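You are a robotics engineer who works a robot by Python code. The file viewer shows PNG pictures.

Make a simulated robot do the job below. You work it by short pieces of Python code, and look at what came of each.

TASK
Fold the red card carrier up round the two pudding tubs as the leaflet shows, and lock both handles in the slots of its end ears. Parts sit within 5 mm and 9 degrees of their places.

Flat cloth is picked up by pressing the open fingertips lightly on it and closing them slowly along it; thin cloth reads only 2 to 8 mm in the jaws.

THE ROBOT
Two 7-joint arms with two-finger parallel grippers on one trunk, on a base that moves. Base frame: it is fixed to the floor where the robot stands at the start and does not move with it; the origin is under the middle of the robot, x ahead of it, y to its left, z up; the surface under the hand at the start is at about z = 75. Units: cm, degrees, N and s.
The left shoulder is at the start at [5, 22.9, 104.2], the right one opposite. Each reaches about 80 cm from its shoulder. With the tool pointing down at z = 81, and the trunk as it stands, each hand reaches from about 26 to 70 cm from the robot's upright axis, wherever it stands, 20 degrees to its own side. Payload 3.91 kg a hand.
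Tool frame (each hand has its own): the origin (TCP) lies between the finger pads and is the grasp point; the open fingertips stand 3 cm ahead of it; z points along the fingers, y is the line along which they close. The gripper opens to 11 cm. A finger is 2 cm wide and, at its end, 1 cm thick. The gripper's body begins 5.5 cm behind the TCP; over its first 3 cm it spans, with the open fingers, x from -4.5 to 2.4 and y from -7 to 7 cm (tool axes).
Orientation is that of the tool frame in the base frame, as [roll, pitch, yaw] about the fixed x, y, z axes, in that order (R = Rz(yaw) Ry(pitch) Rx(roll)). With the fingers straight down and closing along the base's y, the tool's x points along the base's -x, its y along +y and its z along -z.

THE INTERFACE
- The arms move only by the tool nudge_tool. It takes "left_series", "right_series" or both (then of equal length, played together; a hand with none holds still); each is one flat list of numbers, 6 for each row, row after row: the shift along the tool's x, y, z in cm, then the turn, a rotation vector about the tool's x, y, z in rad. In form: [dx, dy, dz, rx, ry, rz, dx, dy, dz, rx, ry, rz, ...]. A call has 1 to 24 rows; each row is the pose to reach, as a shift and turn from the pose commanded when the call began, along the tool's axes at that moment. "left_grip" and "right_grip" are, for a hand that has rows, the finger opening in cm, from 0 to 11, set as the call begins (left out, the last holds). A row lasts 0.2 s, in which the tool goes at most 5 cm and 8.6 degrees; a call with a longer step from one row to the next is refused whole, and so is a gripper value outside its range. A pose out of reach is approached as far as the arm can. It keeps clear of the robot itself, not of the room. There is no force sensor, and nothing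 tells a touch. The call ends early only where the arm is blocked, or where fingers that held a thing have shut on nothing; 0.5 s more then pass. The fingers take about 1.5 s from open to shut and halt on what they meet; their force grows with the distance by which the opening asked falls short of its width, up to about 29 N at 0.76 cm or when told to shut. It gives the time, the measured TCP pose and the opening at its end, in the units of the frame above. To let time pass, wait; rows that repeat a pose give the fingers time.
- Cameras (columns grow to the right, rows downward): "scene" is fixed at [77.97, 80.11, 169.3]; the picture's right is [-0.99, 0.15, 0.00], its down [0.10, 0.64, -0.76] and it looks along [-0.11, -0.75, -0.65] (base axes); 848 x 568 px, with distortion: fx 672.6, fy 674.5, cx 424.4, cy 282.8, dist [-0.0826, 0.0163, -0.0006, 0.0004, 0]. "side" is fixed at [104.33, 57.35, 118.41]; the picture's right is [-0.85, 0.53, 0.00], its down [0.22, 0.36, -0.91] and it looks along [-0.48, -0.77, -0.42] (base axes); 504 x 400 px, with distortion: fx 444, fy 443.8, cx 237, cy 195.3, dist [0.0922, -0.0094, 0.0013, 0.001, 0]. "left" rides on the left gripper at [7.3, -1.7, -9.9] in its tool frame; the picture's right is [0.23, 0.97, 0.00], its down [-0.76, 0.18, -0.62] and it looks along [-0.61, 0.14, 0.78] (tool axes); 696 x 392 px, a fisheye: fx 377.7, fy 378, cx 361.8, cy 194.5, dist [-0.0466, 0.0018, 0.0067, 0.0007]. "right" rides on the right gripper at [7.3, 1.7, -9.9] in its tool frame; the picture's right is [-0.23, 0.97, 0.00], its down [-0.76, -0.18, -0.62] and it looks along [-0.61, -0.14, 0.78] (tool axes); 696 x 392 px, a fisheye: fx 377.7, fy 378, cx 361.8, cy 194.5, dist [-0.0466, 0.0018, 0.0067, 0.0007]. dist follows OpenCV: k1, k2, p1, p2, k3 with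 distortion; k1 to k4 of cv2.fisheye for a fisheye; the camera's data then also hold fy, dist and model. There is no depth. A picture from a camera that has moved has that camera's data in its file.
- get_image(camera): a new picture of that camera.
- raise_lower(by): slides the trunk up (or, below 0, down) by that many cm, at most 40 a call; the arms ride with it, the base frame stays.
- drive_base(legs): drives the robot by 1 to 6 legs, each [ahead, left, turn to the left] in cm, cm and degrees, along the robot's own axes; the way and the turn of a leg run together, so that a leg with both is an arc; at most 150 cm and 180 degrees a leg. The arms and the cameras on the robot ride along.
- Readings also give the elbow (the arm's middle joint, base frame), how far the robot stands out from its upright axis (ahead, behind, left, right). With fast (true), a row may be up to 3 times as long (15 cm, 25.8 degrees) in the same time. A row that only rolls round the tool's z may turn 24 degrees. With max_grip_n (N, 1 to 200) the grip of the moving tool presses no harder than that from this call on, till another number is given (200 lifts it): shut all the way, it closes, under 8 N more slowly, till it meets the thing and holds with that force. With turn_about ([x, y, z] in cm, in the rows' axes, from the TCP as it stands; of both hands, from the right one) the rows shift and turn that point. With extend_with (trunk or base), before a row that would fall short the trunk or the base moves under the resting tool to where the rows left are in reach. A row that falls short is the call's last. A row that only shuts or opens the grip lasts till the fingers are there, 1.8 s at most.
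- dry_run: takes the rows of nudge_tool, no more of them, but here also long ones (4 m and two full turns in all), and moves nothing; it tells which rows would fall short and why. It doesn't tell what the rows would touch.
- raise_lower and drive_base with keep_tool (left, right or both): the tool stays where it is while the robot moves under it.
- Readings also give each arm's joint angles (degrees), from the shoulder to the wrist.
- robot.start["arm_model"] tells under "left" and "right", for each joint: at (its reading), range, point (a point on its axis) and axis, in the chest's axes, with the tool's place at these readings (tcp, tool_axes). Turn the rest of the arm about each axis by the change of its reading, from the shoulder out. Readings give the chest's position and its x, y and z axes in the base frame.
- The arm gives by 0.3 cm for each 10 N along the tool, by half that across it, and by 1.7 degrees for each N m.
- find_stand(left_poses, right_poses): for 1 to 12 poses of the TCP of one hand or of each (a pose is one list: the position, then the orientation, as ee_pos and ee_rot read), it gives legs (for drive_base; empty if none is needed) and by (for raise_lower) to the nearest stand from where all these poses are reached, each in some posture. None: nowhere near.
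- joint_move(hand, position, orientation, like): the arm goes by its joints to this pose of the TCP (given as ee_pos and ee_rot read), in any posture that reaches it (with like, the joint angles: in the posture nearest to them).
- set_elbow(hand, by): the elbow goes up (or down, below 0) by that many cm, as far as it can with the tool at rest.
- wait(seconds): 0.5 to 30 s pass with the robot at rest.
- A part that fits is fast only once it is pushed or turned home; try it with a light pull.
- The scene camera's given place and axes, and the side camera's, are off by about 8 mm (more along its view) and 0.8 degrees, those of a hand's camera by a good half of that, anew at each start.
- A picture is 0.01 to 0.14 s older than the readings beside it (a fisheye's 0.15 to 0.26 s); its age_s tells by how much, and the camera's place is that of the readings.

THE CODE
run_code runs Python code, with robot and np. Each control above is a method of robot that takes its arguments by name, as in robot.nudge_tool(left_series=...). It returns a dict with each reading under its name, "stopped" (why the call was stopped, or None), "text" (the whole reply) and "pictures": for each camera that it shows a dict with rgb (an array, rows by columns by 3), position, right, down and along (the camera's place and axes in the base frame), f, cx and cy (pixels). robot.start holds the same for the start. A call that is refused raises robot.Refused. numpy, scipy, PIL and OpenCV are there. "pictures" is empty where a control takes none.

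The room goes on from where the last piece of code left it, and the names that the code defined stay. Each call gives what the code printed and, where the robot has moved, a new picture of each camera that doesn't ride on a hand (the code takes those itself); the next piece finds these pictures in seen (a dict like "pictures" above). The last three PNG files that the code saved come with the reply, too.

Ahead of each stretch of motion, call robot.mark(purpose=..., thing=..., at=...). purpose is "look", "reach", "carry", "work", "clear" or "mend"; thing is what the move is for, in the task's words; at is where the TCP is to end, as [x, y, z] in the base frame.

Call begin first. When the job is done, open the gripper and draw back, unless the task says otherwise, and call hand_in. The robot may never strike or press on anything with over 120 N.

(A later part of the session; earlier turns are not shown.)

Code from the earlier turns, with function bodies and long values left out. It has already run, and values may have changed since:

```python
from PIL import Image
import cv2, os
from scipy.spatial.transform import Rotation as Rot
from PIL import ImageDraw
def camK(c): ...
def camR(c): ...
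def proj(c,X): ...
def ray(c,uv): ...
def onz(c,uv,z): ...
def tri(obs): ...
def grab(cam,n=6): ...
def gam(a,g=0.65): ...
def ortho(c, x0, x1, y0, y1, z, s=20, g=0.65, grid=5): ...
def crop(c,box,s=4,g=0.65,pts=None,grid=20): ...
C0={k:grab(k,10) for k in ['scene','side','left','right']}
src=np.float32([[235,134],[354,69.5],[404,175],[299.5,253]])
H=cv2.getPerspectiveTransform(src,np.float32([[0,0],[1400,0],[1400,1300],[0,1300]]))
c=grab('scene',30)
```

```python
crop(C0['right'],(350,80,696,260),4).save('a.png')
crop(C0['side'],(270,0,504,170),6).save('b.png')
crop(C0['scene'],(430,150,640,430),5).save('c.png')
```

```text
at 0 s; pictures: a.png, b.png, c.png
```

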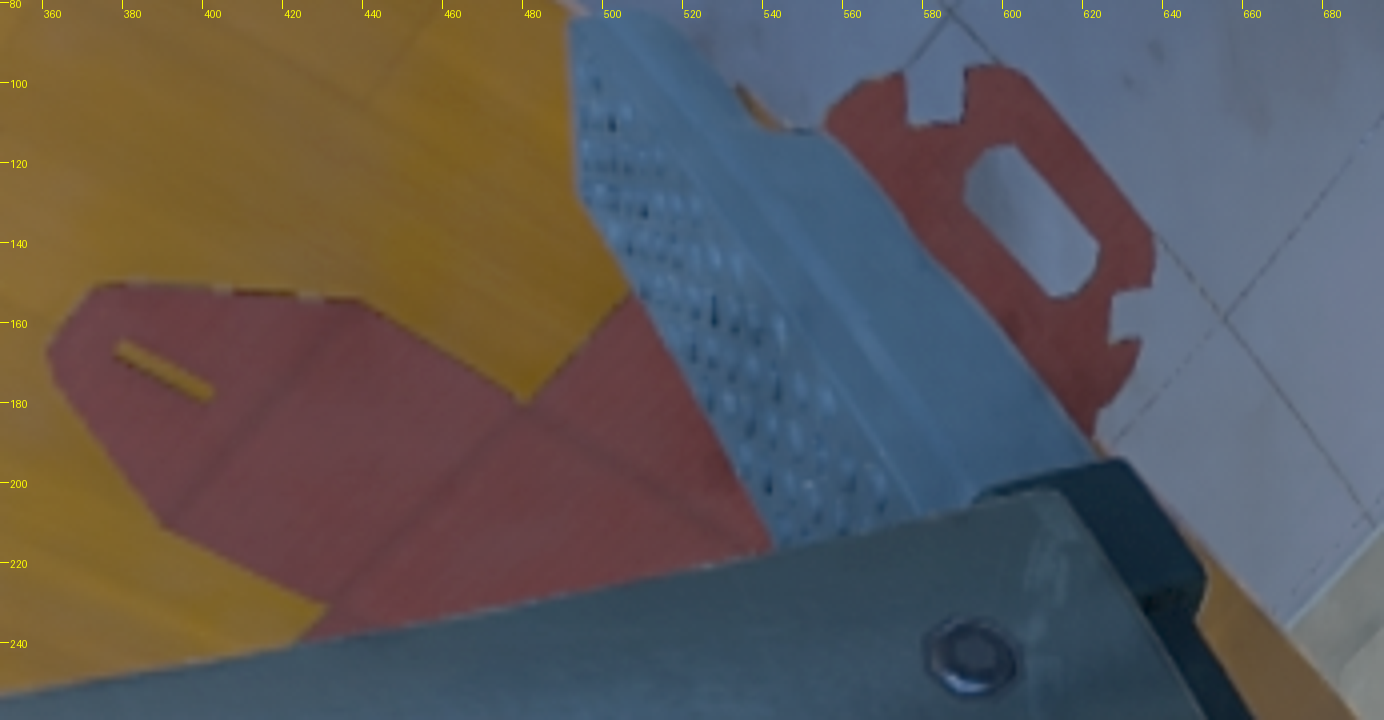

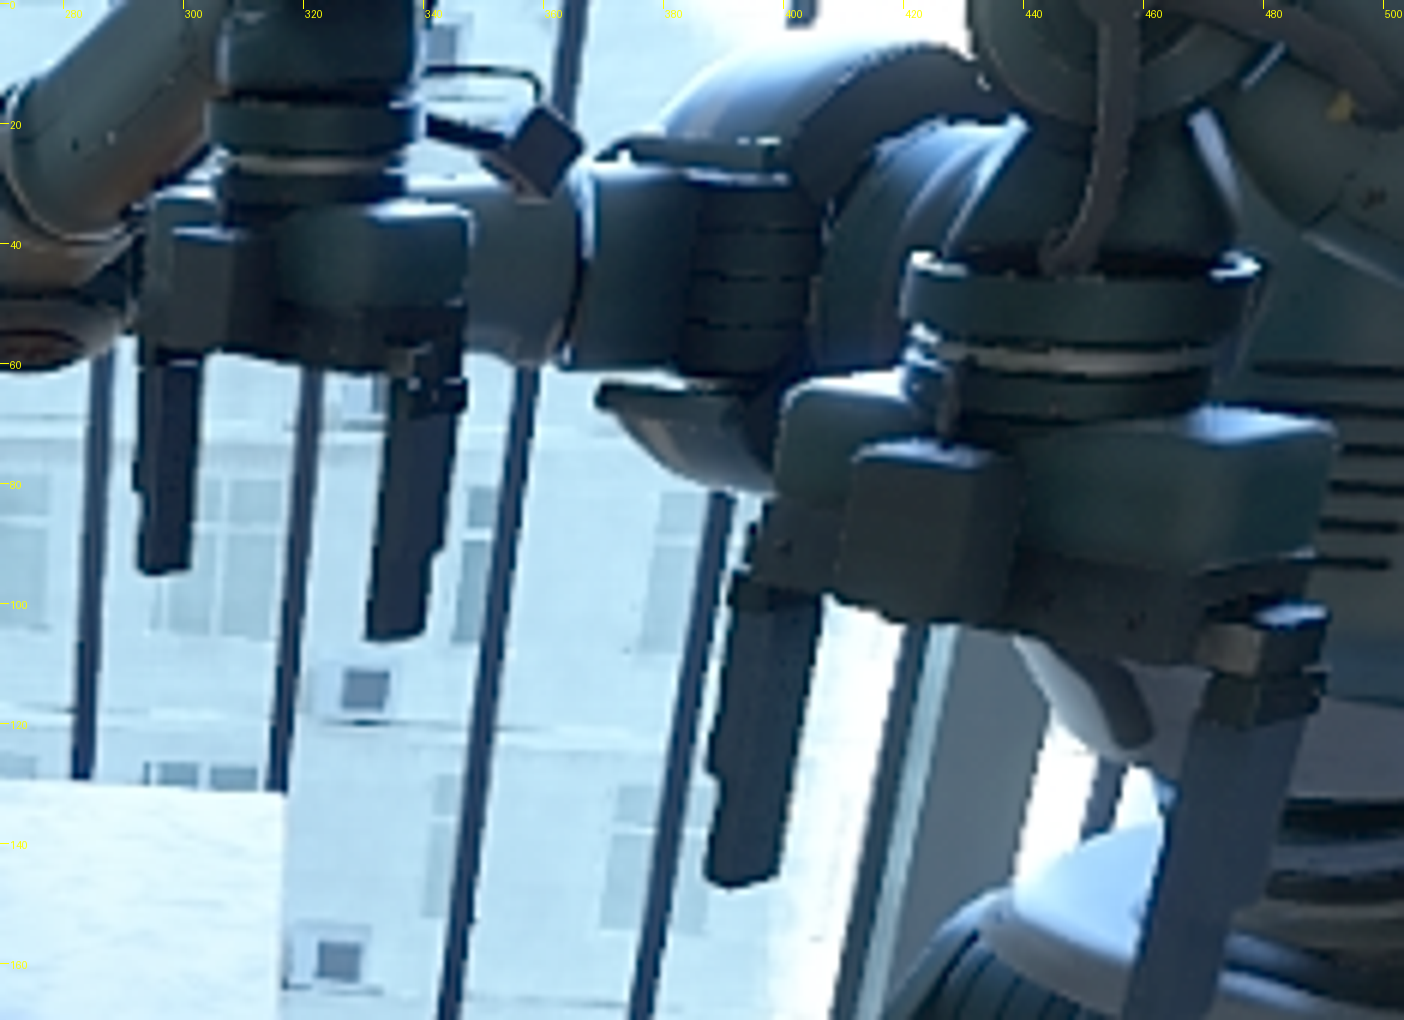

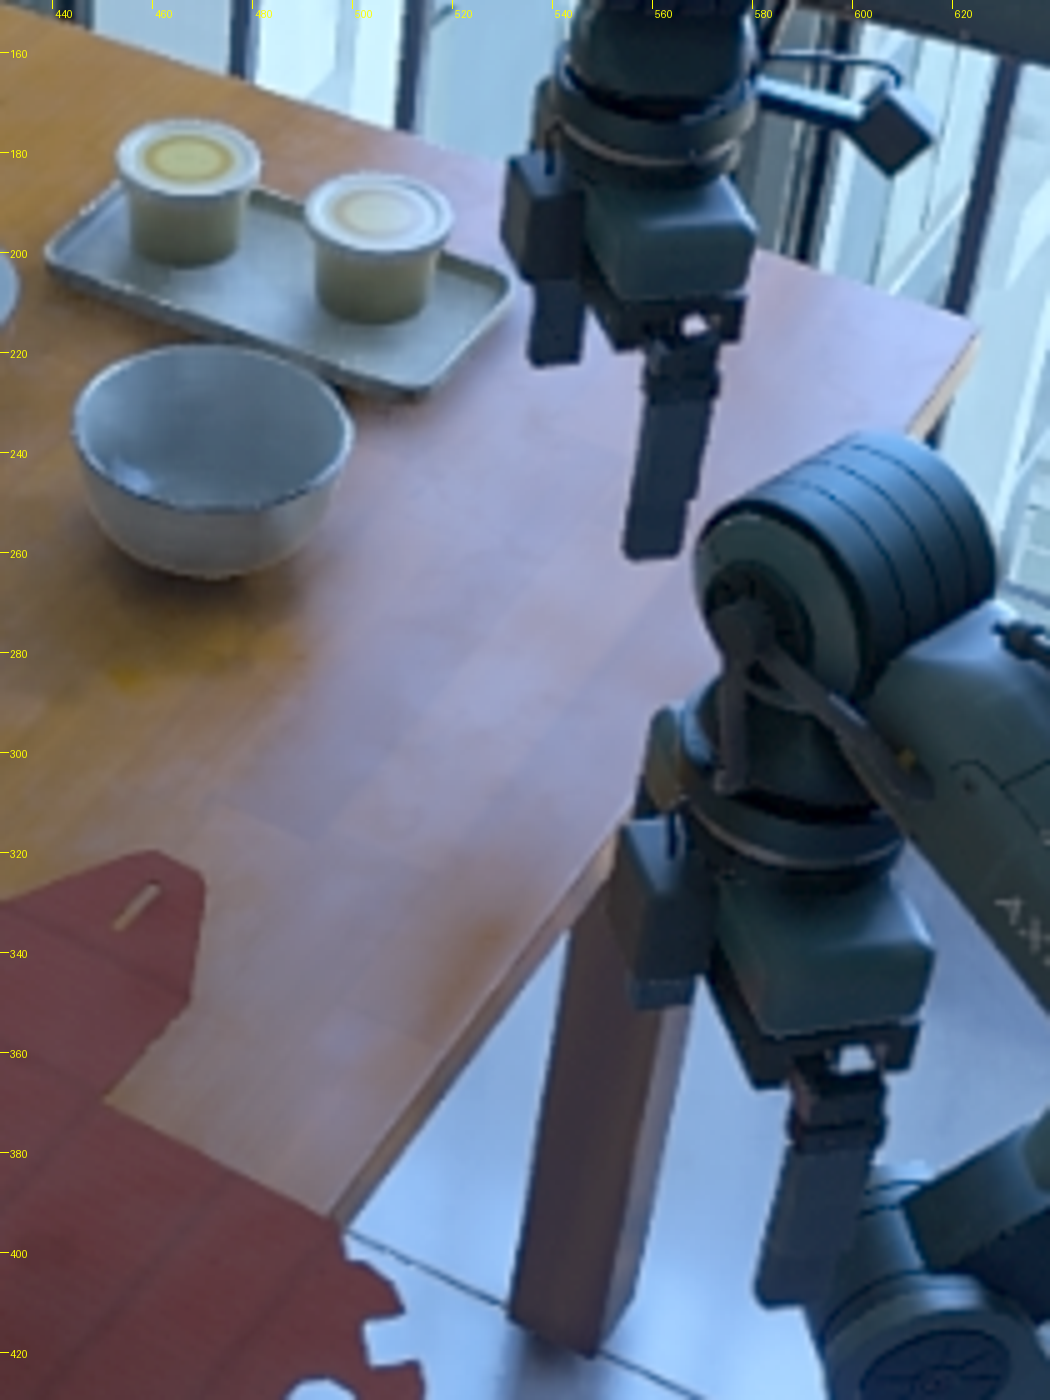

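```python
from scipy.optimize import least_squares
def cp(box,s,d): return {k:(box[0]+v[0]/s-.5,box[1]+v[1]/s-.5) for k,v in d.items()}
# key: (feature, sx, sy) sx:+far sy:+left
oS=cp((280,310),6,{('b',1,-1):(786,238),('b',-1,-1):(1023,361),('b',1,1):(385,634),('b',-1,1):(630,783),
('e',1,-1):(898,122),('e',-1,-1):(1129,241),('e',1,1):(241,776),('e',-1,1):(497,933),
('s1',0,-1):(1040,154),('s2',0,-1):(1088,100),('s1',0,1):(328,890),('s2',0,1):(254,967),
('n1',-1,-1):(1386,616),('n2',-1,-1):(1337,626),('n3',-1,-1):(1345,681),('n4',-1,-1):(1403,673),
('n1',-1,1):(1098,987),('n2',-1,1):(1093,932),('n3',-1,1):(1164,918),('n4',-1,1):(1177,969),
('n1',1,-1):(402,91),('n2',1,-1):(401,126),('n3',1,-1):(342,138),('n4',1,-1):(339,101),
('n1',1,1):(80,374),('n2',1,1):(132,364),('n3',1,1):(134,318),('n4',1,1):(80,328)})
oD=cp((90,190),5,{('b',1,-1):(625,183),('b',-1,-1):(858,209),('b',1,1):(454,485),('b',-1,1):(746,528),
('e',1,-1):(663,111),('e',-1,-1):(881,132),('e',1,1):(384,622),('e',-1,1):(700,672),
('s1',0,-1):(779,105),('s2',0,-1):(790,74),('s1',0,1):(519,681),('s2',0,1):(488,762),
('n1',-1,-1):(1245,283),('n2',-1,-1):(1219,301),('n3',-1,-1):(1252,321),('n4',-1,-1):(1287,310),
('n1',-1,1):(1241,555),('n2',-1,1):(1212,522),('n3',-1,1):(1249,499),('n4',-1,1):(1290,527),
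('n1',1,-1):(251,171),('n2',1,-1):(260,190),('n3',1,-1):(213,201),('n4',1,-1):(202,185),
('n1',1,1):(56,394),('n2',1,1):(101,375),('n3',1,1):(92,347),('n4',1,1):(40,362)})
oL=cp((40,50),4,{('b',-1,-1):(409,318),('b',1,-1):(262,472),('e',-1,-1):(267,154),('e',1,-1):(137,333),('s1',0,-1):(166,219),('s2',0,-1):(106,143),
('n1',-1,-1):(820,64),('n2',-1,-1):(821,131),('n3',-1,-1):(902,151),('n4',-1,-1):(908,85),
('n1',-1,1):(1194,526),('n2',-1,1):(1135,509),('n3',-1,1):(1139,449),('n4',-1,1):(1204,461)})
oR=cp((350,80),4,{('b',-1,-1):(526,403),('b',1,-1):(329,606),('e',-1,-1):(360,298),('e',1,-1):(163,525),('s1',0,-1):(211,397),('s2',0,-1):(116,347),
('n1',-1,-1):(903,71),('n2',-1,-1):(908,127),('n3',-1,-1):(963,123),('n4',-1,-1):(966,65),
('n1',-1,1):(1142,339),('n2',-1,1):(1110,344),('n3',-1,1):(1113,294),('n4',-1,1):(1150,286)})
def Rm(rpy): return Rot.from_euler('xyz',rpy,degrees=True).as_matrix()
def tp(rd,h,p): return np.array(rd[h+'_ee_pos'])+Rm(rd[h+'_ee_rot'])@np.array(p,float)
st=robot.start
for k in C0: C0[k]['name']=k
cardobs=[(C0['scene'],oS),(C0['side'],oD),(C0['left'],oL),(C0['right'],oR)]
def c1(box,s,v): return (box[0]+v[0]/s-.5,box[1]+v[1]/s-.5)
known=[(C0['side'],tp(st,'right',[0,-6,3]),c1((270,0),6,(164,571)),1),(C0['side'],tp(st,'right',[0,6,3]),c1((270,0),6,(396,636)),1),(C0['side'],tp(st,'left',[0,-6,3]),c1((270,0),6,(742,879)),1),
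(C0['scene'],tp(st,'right',[0,-6,3]),c1((430,150),5,(555,358)),1.2),(C0['scene'],tp(st,'right',[0,6,3]),c1((430,150),5,(652,551)),1.2),(C0['scene'],tp(st,'left',[0,6,3]),c1((430,150),5,(792,1295)),1.2),(C0['scene'],tp(st,'left',[0,-6,3]),c1((430,150),5,(662,998)),1.2),
(C0['left'],tp(st,'left',[1,-5.5,3]),(231.25,89.5),4),(C0['left'],tp(st,'left',[-1,-5.5,3]),(229.25,130.75),4),(C0['left'],tp(st,'left',[1,5.5,3]),(494.5,146.5),4),(C0['left'],tp(st,'left',[-1,5.5,3]),(478.5,180.5),4),
(C0['right'],tp(st,'right',[1,5.5,3]),(491.5,83.25),4),(C0['right'],tp(st,'right',[-1,5.5,3]),(494,129.5),4),(C0['right'],tp(st,'right',[1,-5.5,3]),(217.5,142),4),(C0['right'],tp(st,'right',[-1,-5.5,3]),(234.5,178),4)]
names=['scene','side','left','right']; feats=['b','e','s1','s2','n1','n2','n3','n4']
def corr(c,e):
    R=camR(c); o=dict(c); o['position']=c['position']+e[:3]@R
    R2=Rot.from_rotvec(np.radians(e[3:])).as_matrix()@R
    o['right'],o['down'],o['along']=R2; return o
def unpack(p):
    E={n:p[6*i:6*i+6] for i,n in enumerate(names)}; pose=p[24:28]; F={f:p[28+2*i:30+2*i] for i,f in enumerate(feats)}; return E,pose,F
def res(p):
    E,pose,F=unpack(p); r=[]
    Rz=Rm([0,0,pose[3]])
    for j,(c,o) in enumerate(cardobs):
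        X=np.array([pose[:3]+Rz@np.array([F[k[0]][0]*k[1],F[k[0]][1]*k[2],0]) for k in o])
        e=E[c['name']].copy(); n=p[44+6*j:50+6*j]
        if c['name'] in('left','right'): e=e+n
        r+=list(n/np.array([.08,.08,.08,.1,.1,.1]))
        r+=list(((proj(corr(c,e),X)-np.array(list(o.values())))/.5).ravel())
    for c,X,uv,s in known: r+=list((proj(corr(c,E[c['name']]),X)[0]-uv)/s)
    for n in names:
        k=1 if n in('scene','side') else .55
        r+=list(E[n]/(k*np.array([.5,.5,.8,.5,.5,.5])))
    r+=[F['s1'][0],F['s2'][0],(pose[2]-75.15)/.5]
    return np.array(r)
def fit():
    global E,pose,F,sol
    p0=np.r_[np.zeros(24),70,0,75,-44.5,[4.6,9.8,4.6,16,0,19,0,22,20,7.5,19,6.5,21,5,22,6],np.zeros(6*len(cardobs))]
    sol=least_squares(res,p0); E,pose,F=unpack(sol.x)
    cov=np.linalg.inv(sol.jac.T@sol.jac)
    print('rms',np.sqrt(np.mean(sol.fun**2)),'max',abs(sol.fun).max()); print({k:v.round(2) for k,v in E.items()}); print(pose.round(2),np.sqrt(np.diag(cov))[24:28].round(2)); print({k:v.round(2) for k,v in F.items()})
fit()
for c,X,uv,s in known: print(c['name'],(proj(corr(c,E[c['name']]),X)[0]-uv).round(1))
```

```text
rms 0.5859618199367748 max 1.8676451608184834
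{'scene': array([ 0.04, -0.48, -1.49, -0.25, -0.33, -0.52]), 'side': array([ 0.11,  0.28,  1.11,  0.17, -0.51, -0.07]), 'left': array([-0.08,  0.3 , -0.29,  0.11, -0.2 ,  0.14]), 'right': array([ 0.24,  0.15,  0.26, -0.12, -0.08, -0.06])}
[ 69.94  -0.13  75.02 -44.87] [0.12 0.11 0.12 0.14]
{'b': array([ 4.68, 10.02]), 'e': array([ 4.69, 16.43]), 's1': array([ 0.  , 17.94]), 's2': array([ 0.  , 21.09]), 'n1': array([19.34,  7.9 ]), 'n2': array([18.33,  6.57]), 'n3': array([19.57,  5.04]), 'n4': array([20.78,  6.28])}
side [ 0.3 -0.3]
side [ 0.1 -0.2]
side [ 0.5 -0.1]
scene [ 0.2 -0.2]
scene [ 0.3 -0.3]
scene [-0.5 -0. ]
scene [-0.2  0.2]
left [2.5 0.7]
left [1.7 2.4]
left [ 0.  -1.3]
left [-1.5  1. ]
right [-2.   0.7]
right [-1.5 -0. ]
right [-0.4 -0. ]
right [1.2 2. ]
at 0 s; pictures: none, as the robot has not moved
```

```python
W0=np.array([69.94,-0.13,0.]); WA=-44.87; RW=Rm([0,0,WA])
def w2b(p): return np.asarray(p,float)@RW.T+W0
def b2w(p): return (np.asarray(p,float)-W0)@RW
def wcam(c):
    o=corr(c,E[c['name']]); o['position']=b2w(o['position'])
    for k in('right','down','along'): o[k]=o[k]@RW
    return o
def G(cam,n=5):
    c=grab(cam,n); c['name']=cam; w=wcam(c); w['raw']=c; return w
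CW={k:wcam(v) for k,v in C0.items()}
ortho(CW['scene'],-26,26,-26,26,75.02,s=26,grid=2).save('a.png')
ortho(CW['left'],-25,7,-26,12,75.02,s=36,grid=1).save('b.png')
ortho(CW['scene'],-50,70,-90,70,74.9,s=9,grid=10).save('c.png')
```

```text
at 0 s; pictures: a.png, b.png, c.png
```

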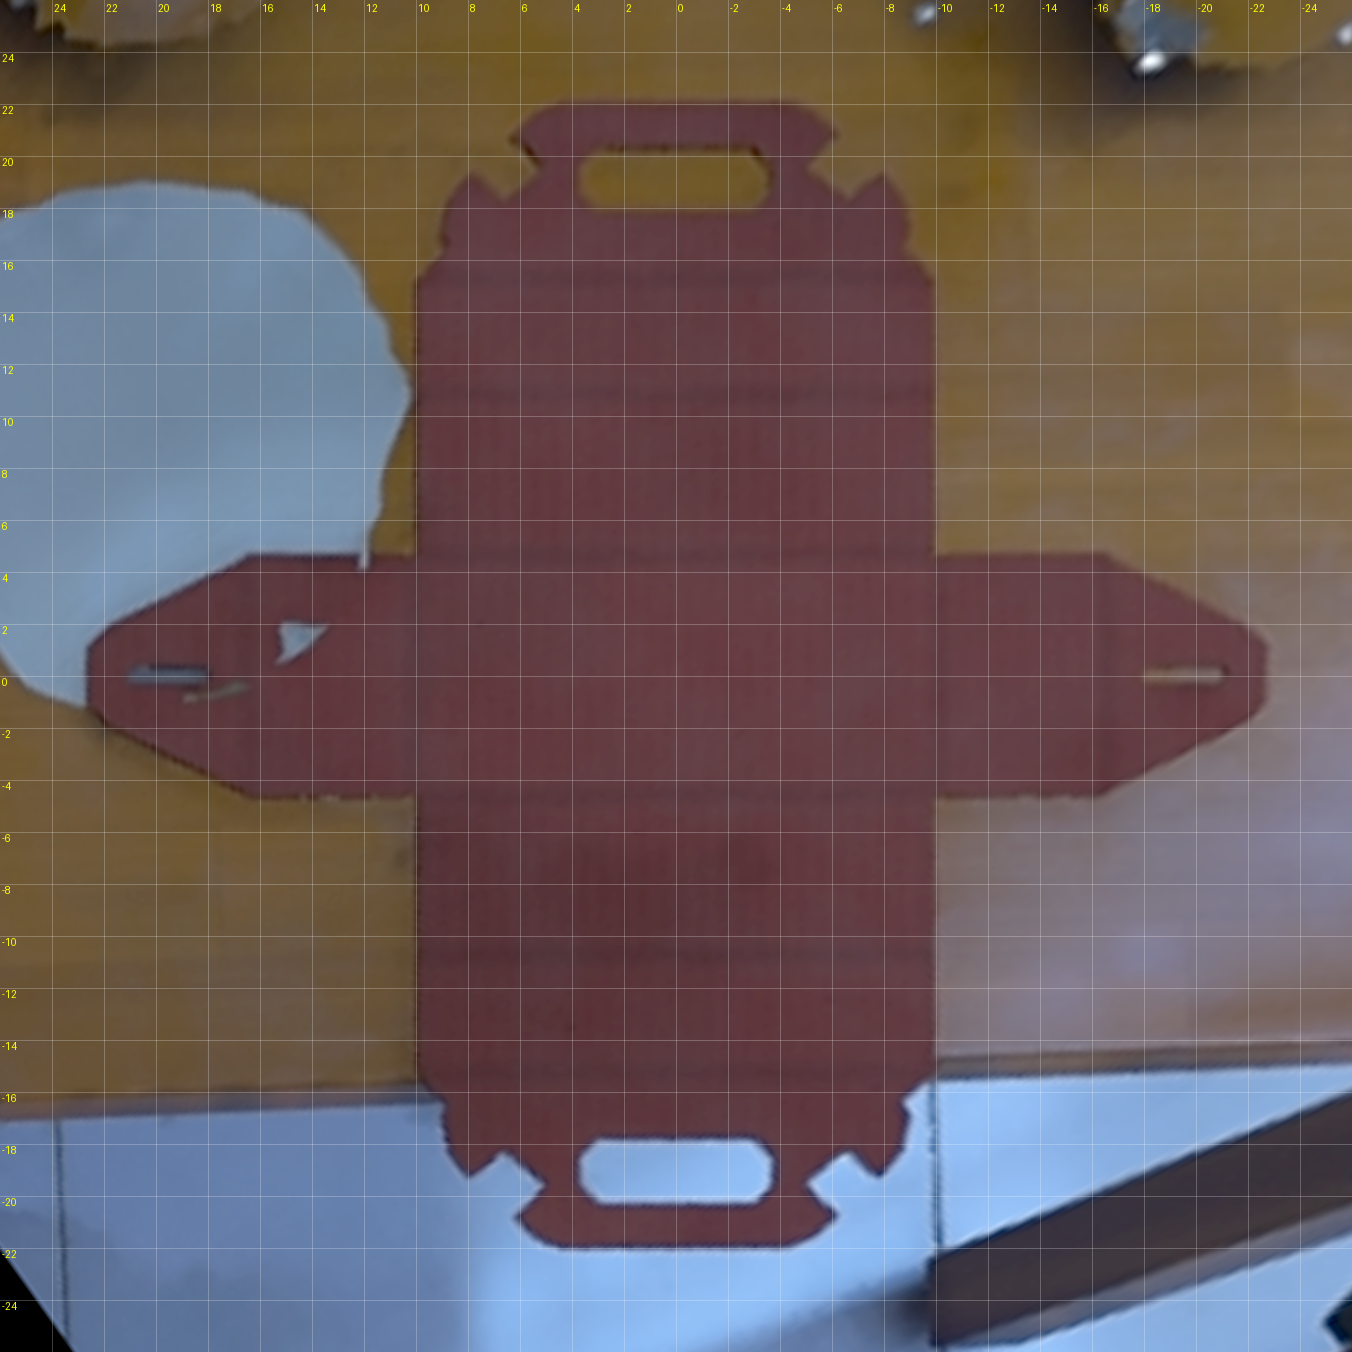

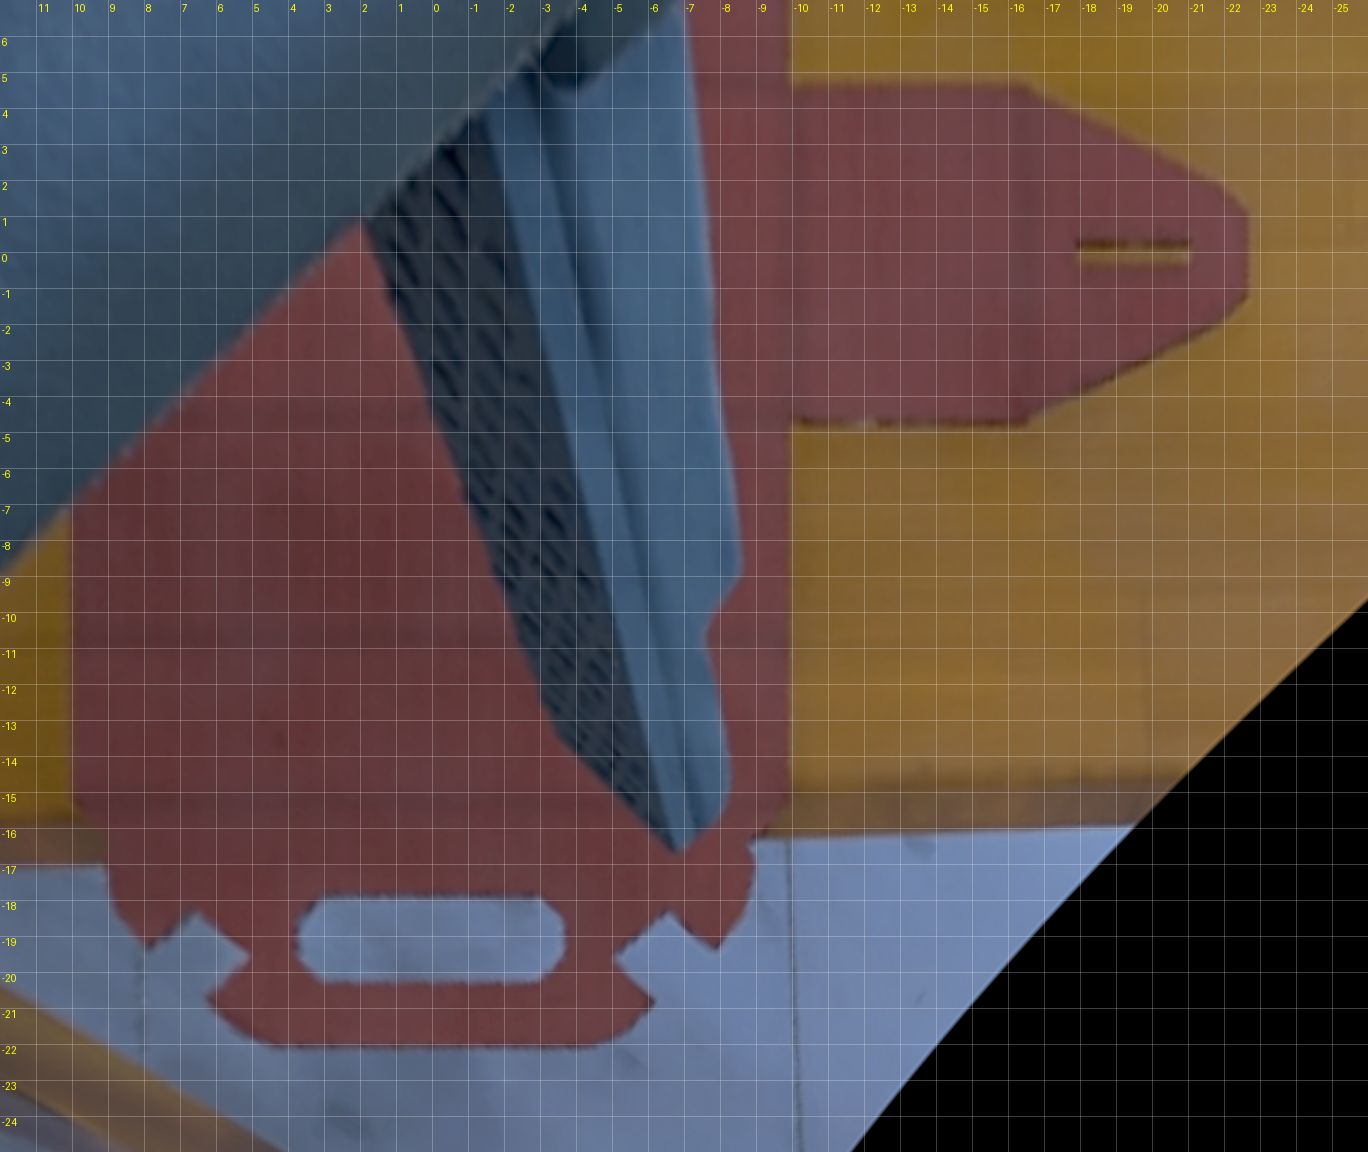

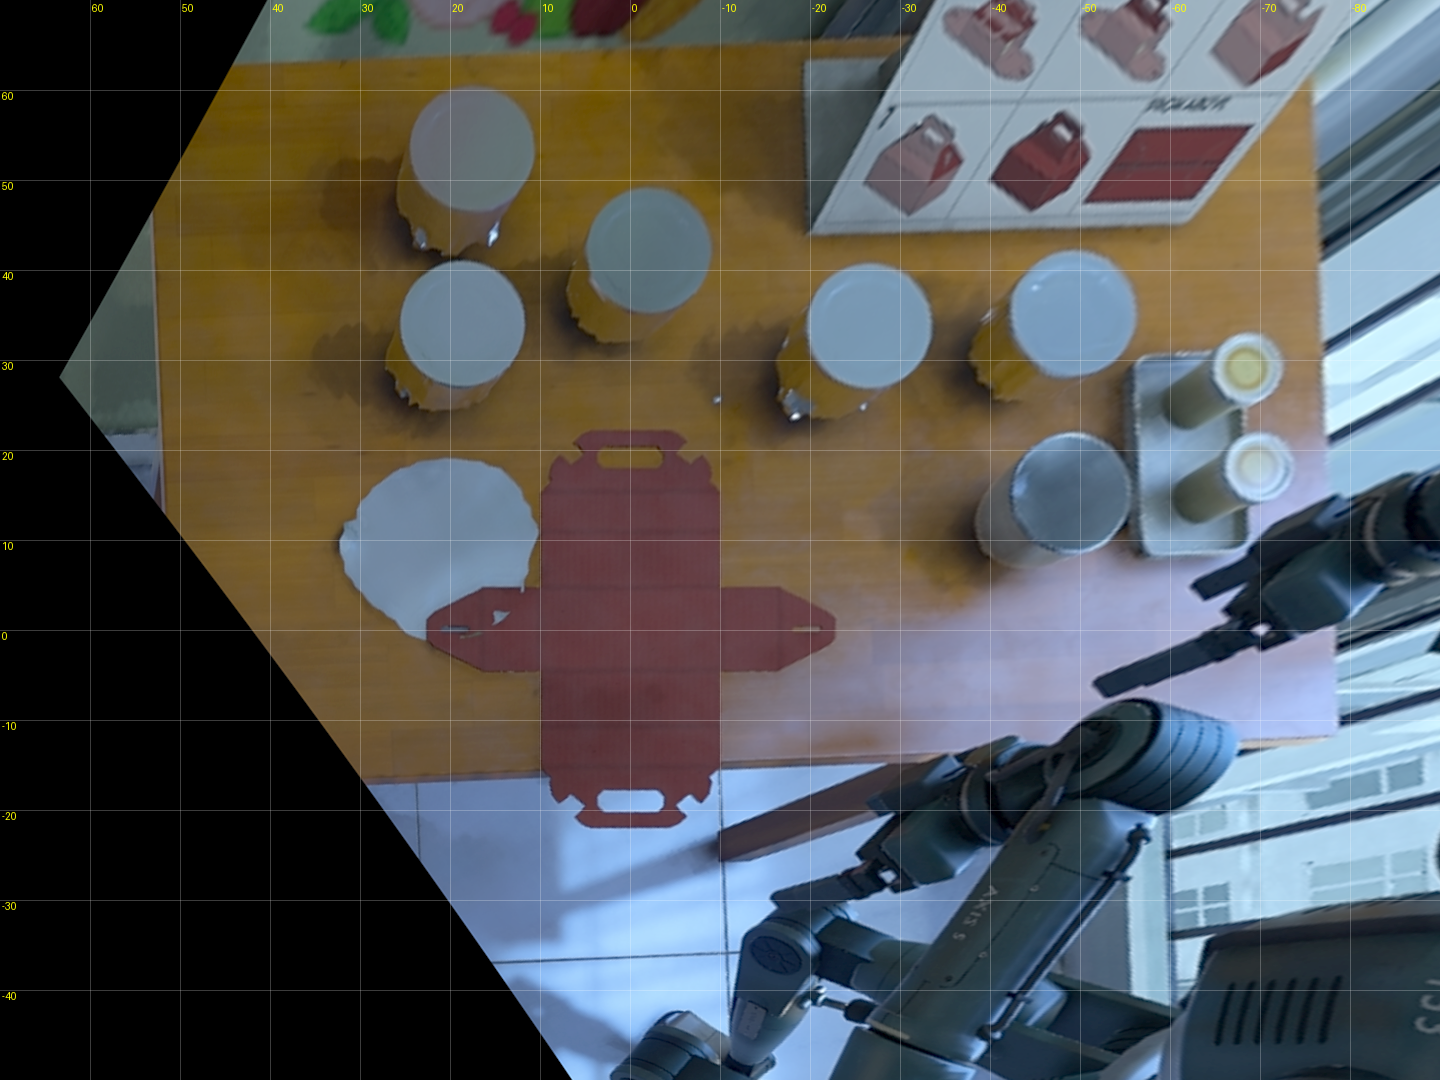

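```python
a=crop(CW['scene'],(435,160,535,235),7,grid=10); b=crop(CW['side'],(170,105,270,180),7,grid=10); c=crop(CW['right'],(0,55,100,225),6,grid=10)
def cat(ims,v=False):
    if v:
        o=Image.new('RGB',(max(i.width for i in ims),sum(i.height for i in ims))); y=0
        for i in ims: o.paste(i,(0,y)); y+=i.height
    else:
        o=Image.new('RGB',(sum(i.width for i in ims),max(i.height for i in ims))); x=0
        for i in ims: o.paste(i,(x,0)); x+=i.width
    return o
cat([cat([a,b],True),c]).save('a.png')
pts=[b2w([r*np.cos(t),r*np.sin(t),z]) for r in(10,15,20) for z in (75,) for t in np.radians(np.arange(-90,91,5))]+[b2w([0,0,z]) for z in range(0,120,5)]
crop(CW['side'],(330,0,504,400),3,pts=pts).save('b.png')
crop(CW['scene'],(540,100,848,568),3,pts=pts).save('c.png')
print(onz(CW['scene'],[(640,300),(700,325),(548,420)],0))
```

```text
[[-7.65294422e+00 -1.38714998e+02  0.00000000e+00]
 [-3.12664609e+01 -1.38549566e+02 -2.84217094e-14]
 [-5.43572142e+00 -6.75686065e+01  0.00000000e+00]]
at 0 s; pictures: a.png, b.png, c.png
```

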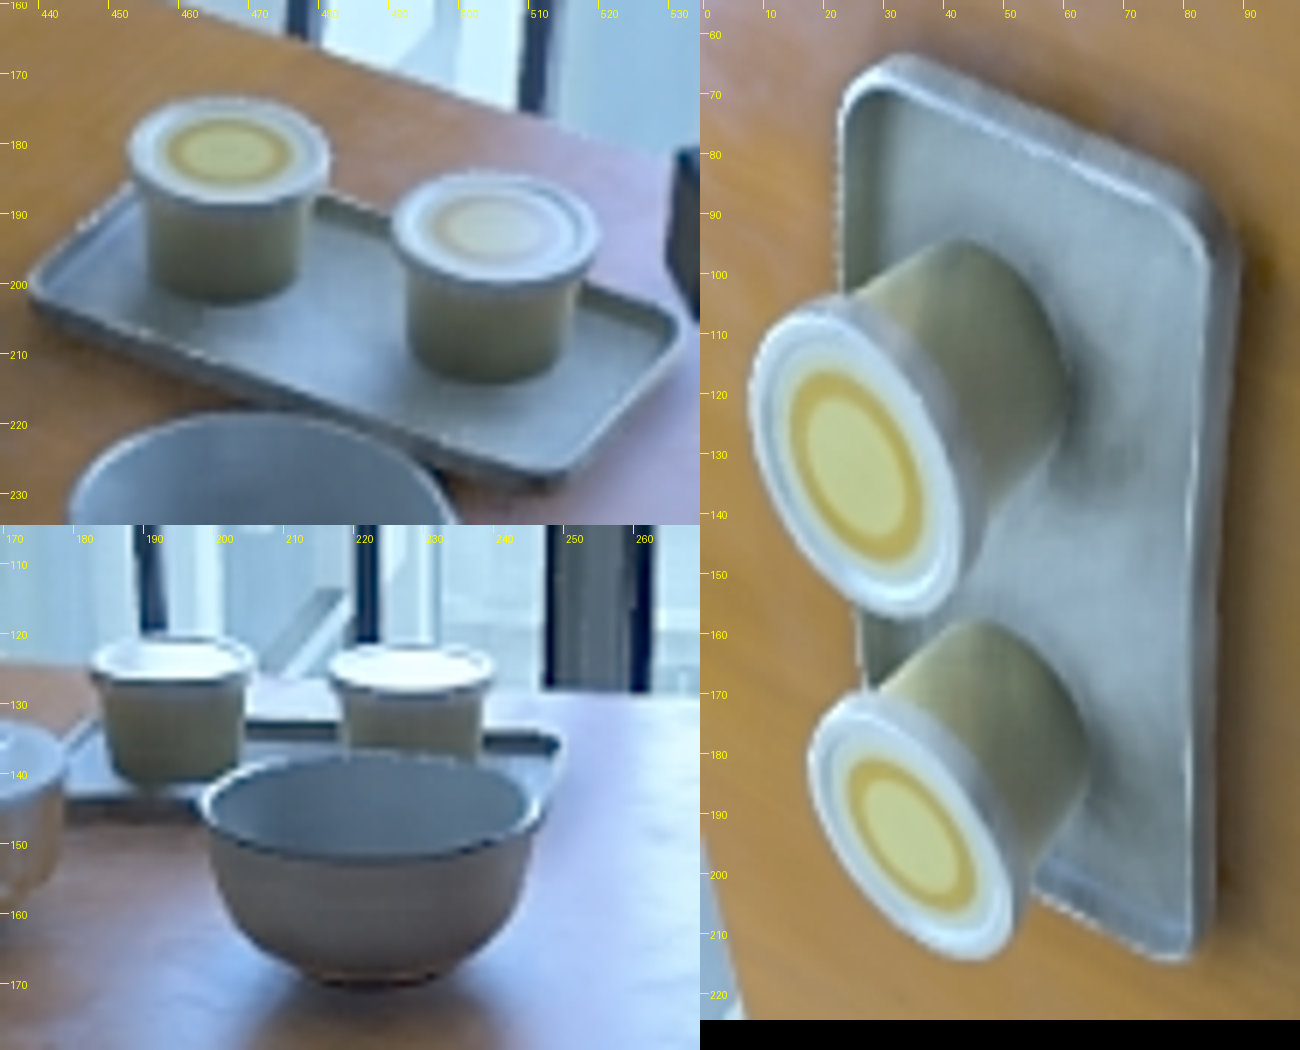

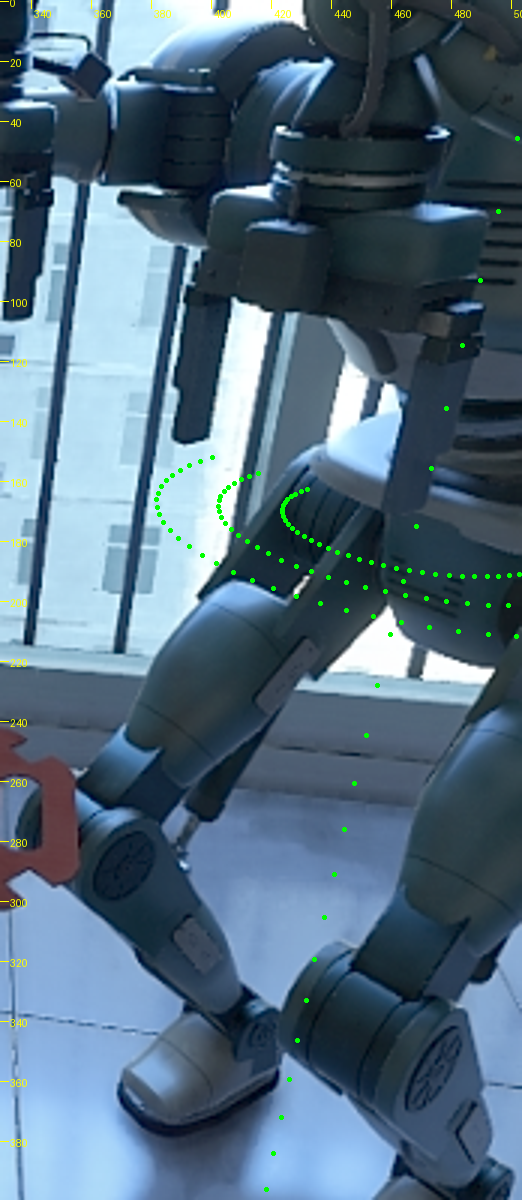

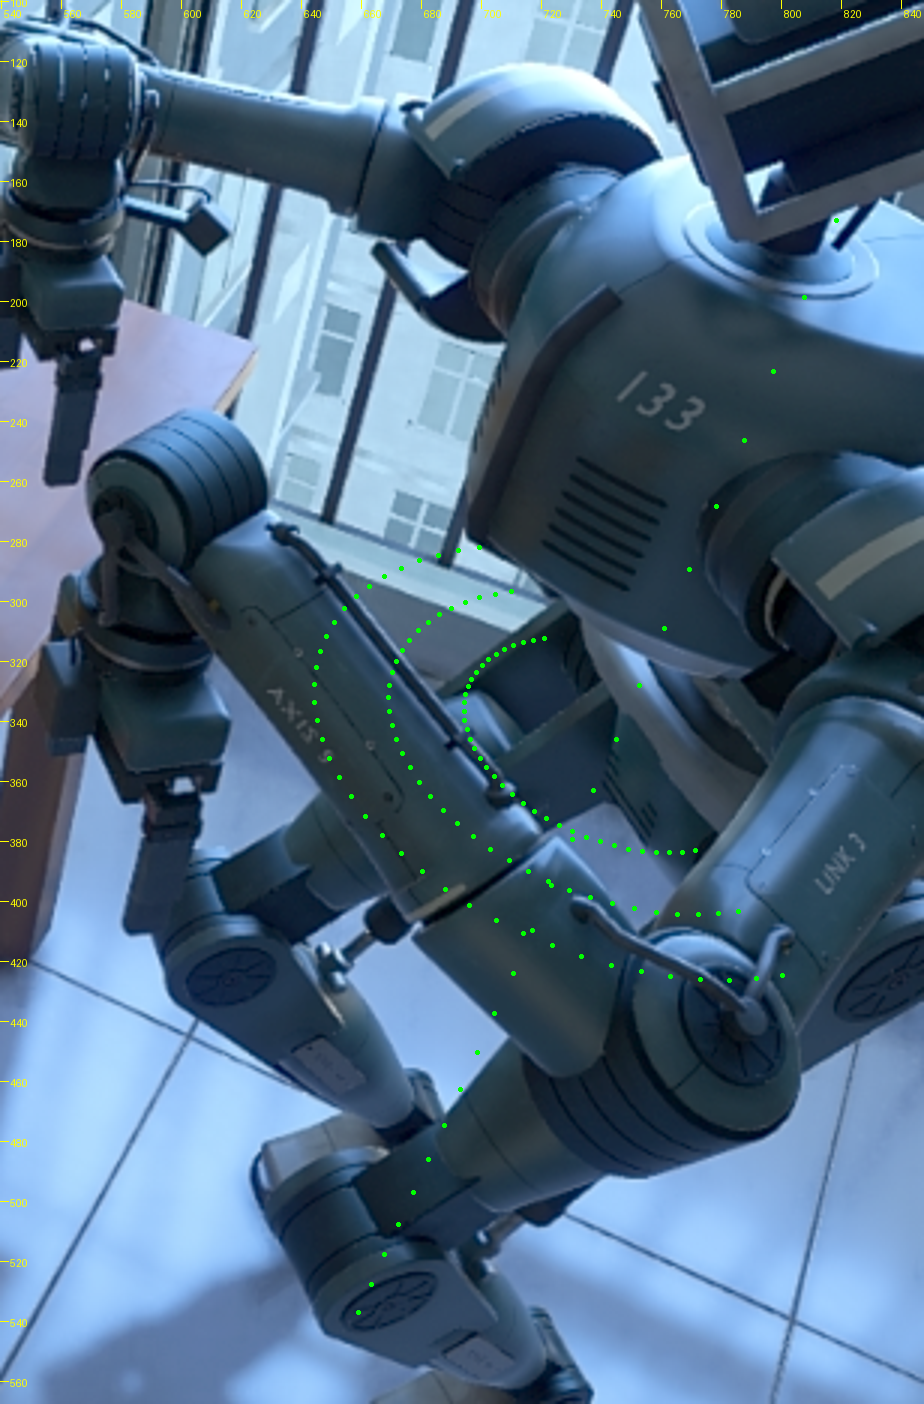

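```python
T_far,e1=tri([(CW['scene'],c1((435,160),7,(229,151))),(CW['side'],c1((170,105),7,(173,134))),(CW['right'],c1((0,55),6,(211,836)))])
T_near,e2=tri([(CW['scene'],c1((435,160),7,(496,228))),(CW['side'],c1((170,105),7,(411,140))),(CW['right'],c1((0,55),6,(155,468)))])
print(T_far,e1,T_near,e2)
def circ(c,r,z=None,n=24):
    t=np.linspace(0,2*np.pi,n,endpoint=False); return np.c_[c[0]+r*np.cos(t),c[1]+r*np.sin(t),np.full(n,c[2] if z is None else z)]
pts=np.vstack([np.vstack([circ(T,3.5),circ(T,2.8,75.3)]) for T in(T_far,T_near)])
a=crop(CW['scene'],(435,160,535,235),7,grid=10,pts=pts); b=crop(CW['side'],(170,105,270,180),7,grid=10,pts=pts); c=crop(CW['right'],(0,55,100,225),6,grid=10,pts=pts)
cat([cat([a,b],True),c]).save('a.png')
AM=st['arm_model']
def rodr(a,t):
    K=np.array([[0,-a[2],a[1]],[a[2],0,-a[0]],[-a[1],a[0],0]]); return np.eye(3)+np.sin(t)*K+(1-np.cos(t))*K@K
AX={h:[np.array(a)/np.linalg.norm(a) for a in AM[h]['axis']] for h in AM}; PT={h:np.array(AM[h]['point']) for h in AM}
def fk(h,q):
    R=np.eye(3); t=np.zeros(3); ps=[];ax=[]
    for i in range(7):
        ps.append(R@PT[h][i]+t); ax.append(R@AX[h][i])
        Ri=rodr(AX[h][i],np.radians(q[i]-AM[h]['at'][i])); ti=PT[h][i]-Ri@PT[h][i]
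        t=R@ti+t; R=R@Ri
    return R@np.array(AM[h]['tcp'])+t, R@np.array(AM[h]['tool_axes']).T, np.array(ps), np.array(ax)
def ik(h,p,R,stand,q0=None,w=0.002):
    Rs=Rm([0,0,stand[2]]); o=np.array([stand[0],stand[1],stand[3]])
    pc=Rs.T@(np.array(p)-o); Rc=Rs.T@R; rg=np.array(AM[h]['range'])
    q0=np.clip(AM[h]['at'] if q0 is None else q0,rg[:,0]+2.1,rg[:,1]-2.1)
    def f(q):
        a,b,_,_=fk(h,q); return np.r_[a-pc,20*Rot.from_matrix(b@Rc.T).as_rotvec(),w*(q-q0)]
    def J(q):
        a,b,ps,ax=fk(h,q); return np.vstack([np.cross(ax,a-ps).T*np.pi/180,20*ax.T*np.pi/180,w*np.eye(7)])
    s=least_squares(f,q0,jac=J,bounds=(rg[:,0]+2,rg[:,1]-2),max_nfev=80)
    ps=fk(h,s.x)[2]@Rs.T+o
    return s.x,float(np.linalg.norm(s.fun[:6])),ps
D0=np.diag([-1.,1,-1])
def Rx(a): return Rm([a,0,0])
def Ry(a): return Rm([0,a,0])
def Rz(a): return Rm([0,0,a])
def ori(yaw=0,lean=0,roll=0): return Rz(yaw)@Ry(-lean)@Rz(roll)@D0   # lean: fingers point toward heading 'yaw'
np.set_printoptions(suppress=True,precision=2,linewidth=170)
for stand in [(-38,-8,0,108),(-38,-14,0,108)]:
  print(stand)
  for nm,h,p,R in [('far tub','right',T_far+[0,0,-.5],ori(-20,40)),('far tub','right',T_far+[0,0,-.5],ori(-20,30)),('near tub','right',T_near,ori(-20,20)),
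    ('put1','right',[0,4.7,80],ori(60,35)),('put2','right',[0,-4.7,80],ori(60,35)),('put2','right',[0,-4.7,80],ori(80,35)),('put1','right',[0,4.7,80],ori(40,15)),('farh','left',[21.2,0,78],ori()),]:
    q,e,ps=ik(h,p,R,stand); print(nm,q.round(0),round(e,2),ps[3].round(0))
```

```text
[ 24.62964753 -61.40788094  80.1945551 ] [0.10119549229652226, 0.052241704815995216, 0.07126109027544449] [ 14.26459865 -62.61871716  80.20152357] [0.10483173681924014, 0.0722538912479128, 0.05839160440630253]
(-38, -8, 0, 108)
far tub [  67.   58.  -78.   60. -118.   41. -147.] 0.0 [-16. -56. 101.]
far tub [  70.   52.  -76.   50. -108.   52. -159.] 0.0 [-14. -54. 101.]
near tub [  66.   70.  -75.   72. -104.   62. -155.] 0.0 [-21. -59. 103.]
put1 [  69.   11.  -93.  106. -134.   61. -138.] 0.0 [ -4. -35.  97.]
put2 [  66.   29.  -90.  119. -134.   60. -145.] 0.0 [ -7. -44.  96.]
put2 [  81.   29. -104.  113. -111.   42. -170.] 0.0 [ -5. -44. 103.]
put1 [  74.   -1.  -92.   93. -118.   80. -124.] 0.0 [ -3. -29.  99.]
farh [ 74.   8. -79.  48.  73. -86.  39.] 0.0 [ -3.  17. 100.]
(-38, -14, 0, 108)
far tub [  67.   57.  -79.   70. -128.   46. -133.] 0.0 [-16. -62. 101.]
far tub [  70.   53.  -78.   62. -115.   55. -145.] 0.0 [-14. -60. 101.]
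near tub [  67.   69.  -77.   83. -109.   64. -143.] 0.0 [-21. -65. 103.]
put1 [  71.   -0.  -95.   95. -133.   60. -136.] 0.0 [ -4. -35.  98.]
put2 [  68.   17.  -92.  111. -134.   61. -140.] 0.0 [ -5. -44.  97.]
put2 [  70.   19.  -92.  106. -116.   52. -170.] 0.0 [ -5. -45.  98.]
put1 [  75.  -12.  -93.   80. -116.   78. -125.] 0.0 [ -4. -28. 100.]
farh [ 73.  17. -78.  55.  73. -86.  36.] 0.0 [ -4.  16. 100.]
at 0 s; pictures: a.png
```

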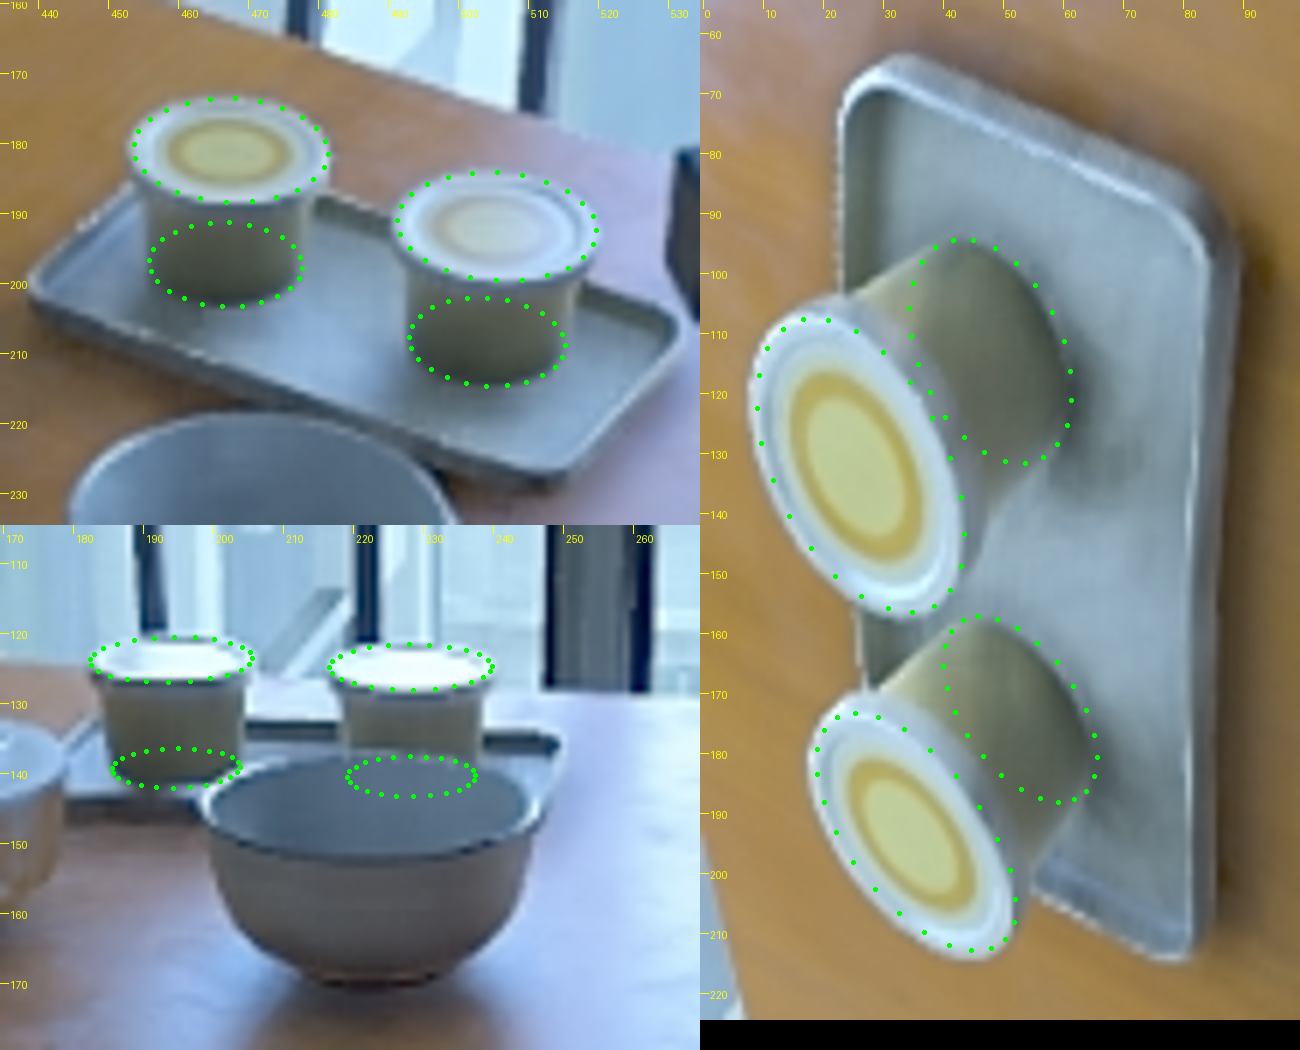

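```python
def leg_to(rd,X,Y,Hd):
    x,y,h=rd['robot x, y, heading']; tgt=w2b([X,Y,0]); d=(Rz(-h)@(tgt-np.array([x,y,0])))[:2]
    th=np.radians(Hd+WA-h)
    V=np.eye(2) if abs(th)<1e-6 else np.array([[np.sin(th),-(1-np.cos(th))],[1-np.cos(th),np.sin(th)]])/th
    a=np.linalg.solve(V,d); return [float(a[0]),float(a[1]),float(np.degrees(th))]
def mark(p,t,at): robot.mark(purpose=p,thing=t,at=[round(float(v),1) for v in w2b(at)])
leg=leg_to({'robot x, y, heading':[0,0,0]},-39,-8,0); print(leg)
mark('reach','pudding tub',T_near)
rd=robot.drive_base(legs=[leg]); print(rd['text'])
print(b2w(rd['chest position']))
```

```text
[26.26071412597436, 34.94686444949817, -44.87]
clock: 3.8
left_ee_pos: [80.88, 2.31, 97.28]
left_ee_rot: [-180.0, 0.0, 134.6]
left_width: 11.03
left_joint angles: [86.1, 38.4, -62.6, 100.4, 91.5, -115.2, 61.6]
left_elbow: [86.93, 28.55, 103.37]
right_ee_pos: [54.5, -15.68, 99.08]
right_ee_rot: [179.9, 0.0, 134.6]
right_width: 10.99
right_joint angles: [89.8, 35.8, -63.0, 110.4, -80.2, 115.2, -103.3]
right_elbow: [30.39, -28.3, 105.03]
trunk travel left (down, up): [-26.2, 24.1]
robot x, y, heading: [36.69, 22.01, -45.3]
stands out: [49.7, 29.5, 47.9, 46.5]
chest position: [36.54, 21.78, 104.16]
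chest axes: [[0.7027, -0.7115, 0.0002], [0.7115, 0.7027, 0.0001], [-0.0002, 0.0001, 1.0]]
[-39.13  -8.04 104.16]
at 4 s; pictures: scene, side
```

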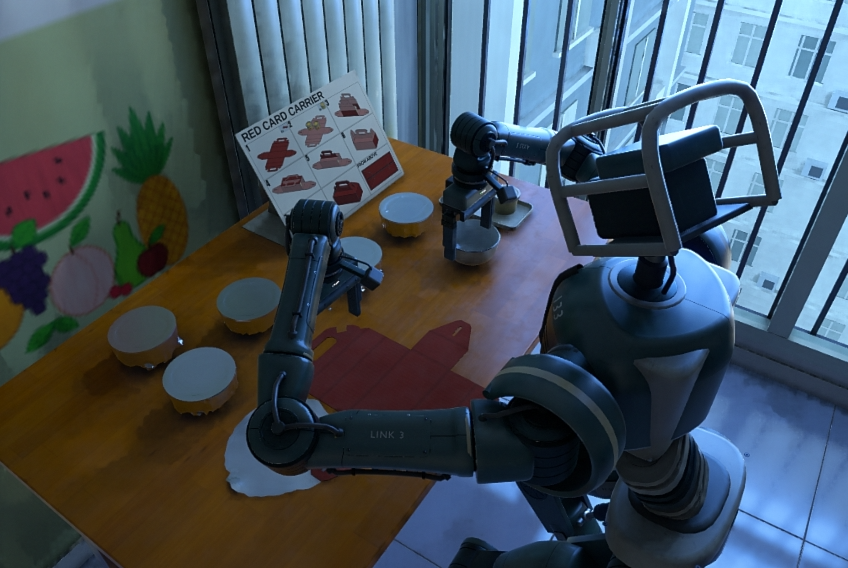

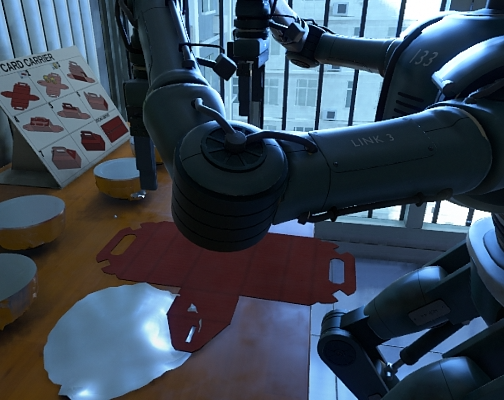

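```python
rd1=rd
C1={k:G(k,8) for k in ['left','right','scene','side']}
cat([crop(C1['left'],(0,0,696,270),2),crop(C1['right'],(0,0,696,270),2)],True).save('a.png')
ortho(C1['left'],2,26,-14,20,75.02,s=40,grid=1).save('b.png')
ortho(C1['right'],-4,26,-26,10,75.02,s=36,grid=1).save('c.png')
r=robot.get_image(camera='left'); print(r.keys())
```

```text
dict_keys(['stopped', 'text', 'taken', 'pictures'])
at 4 s; pictures: a.png, b.png, c.png
```

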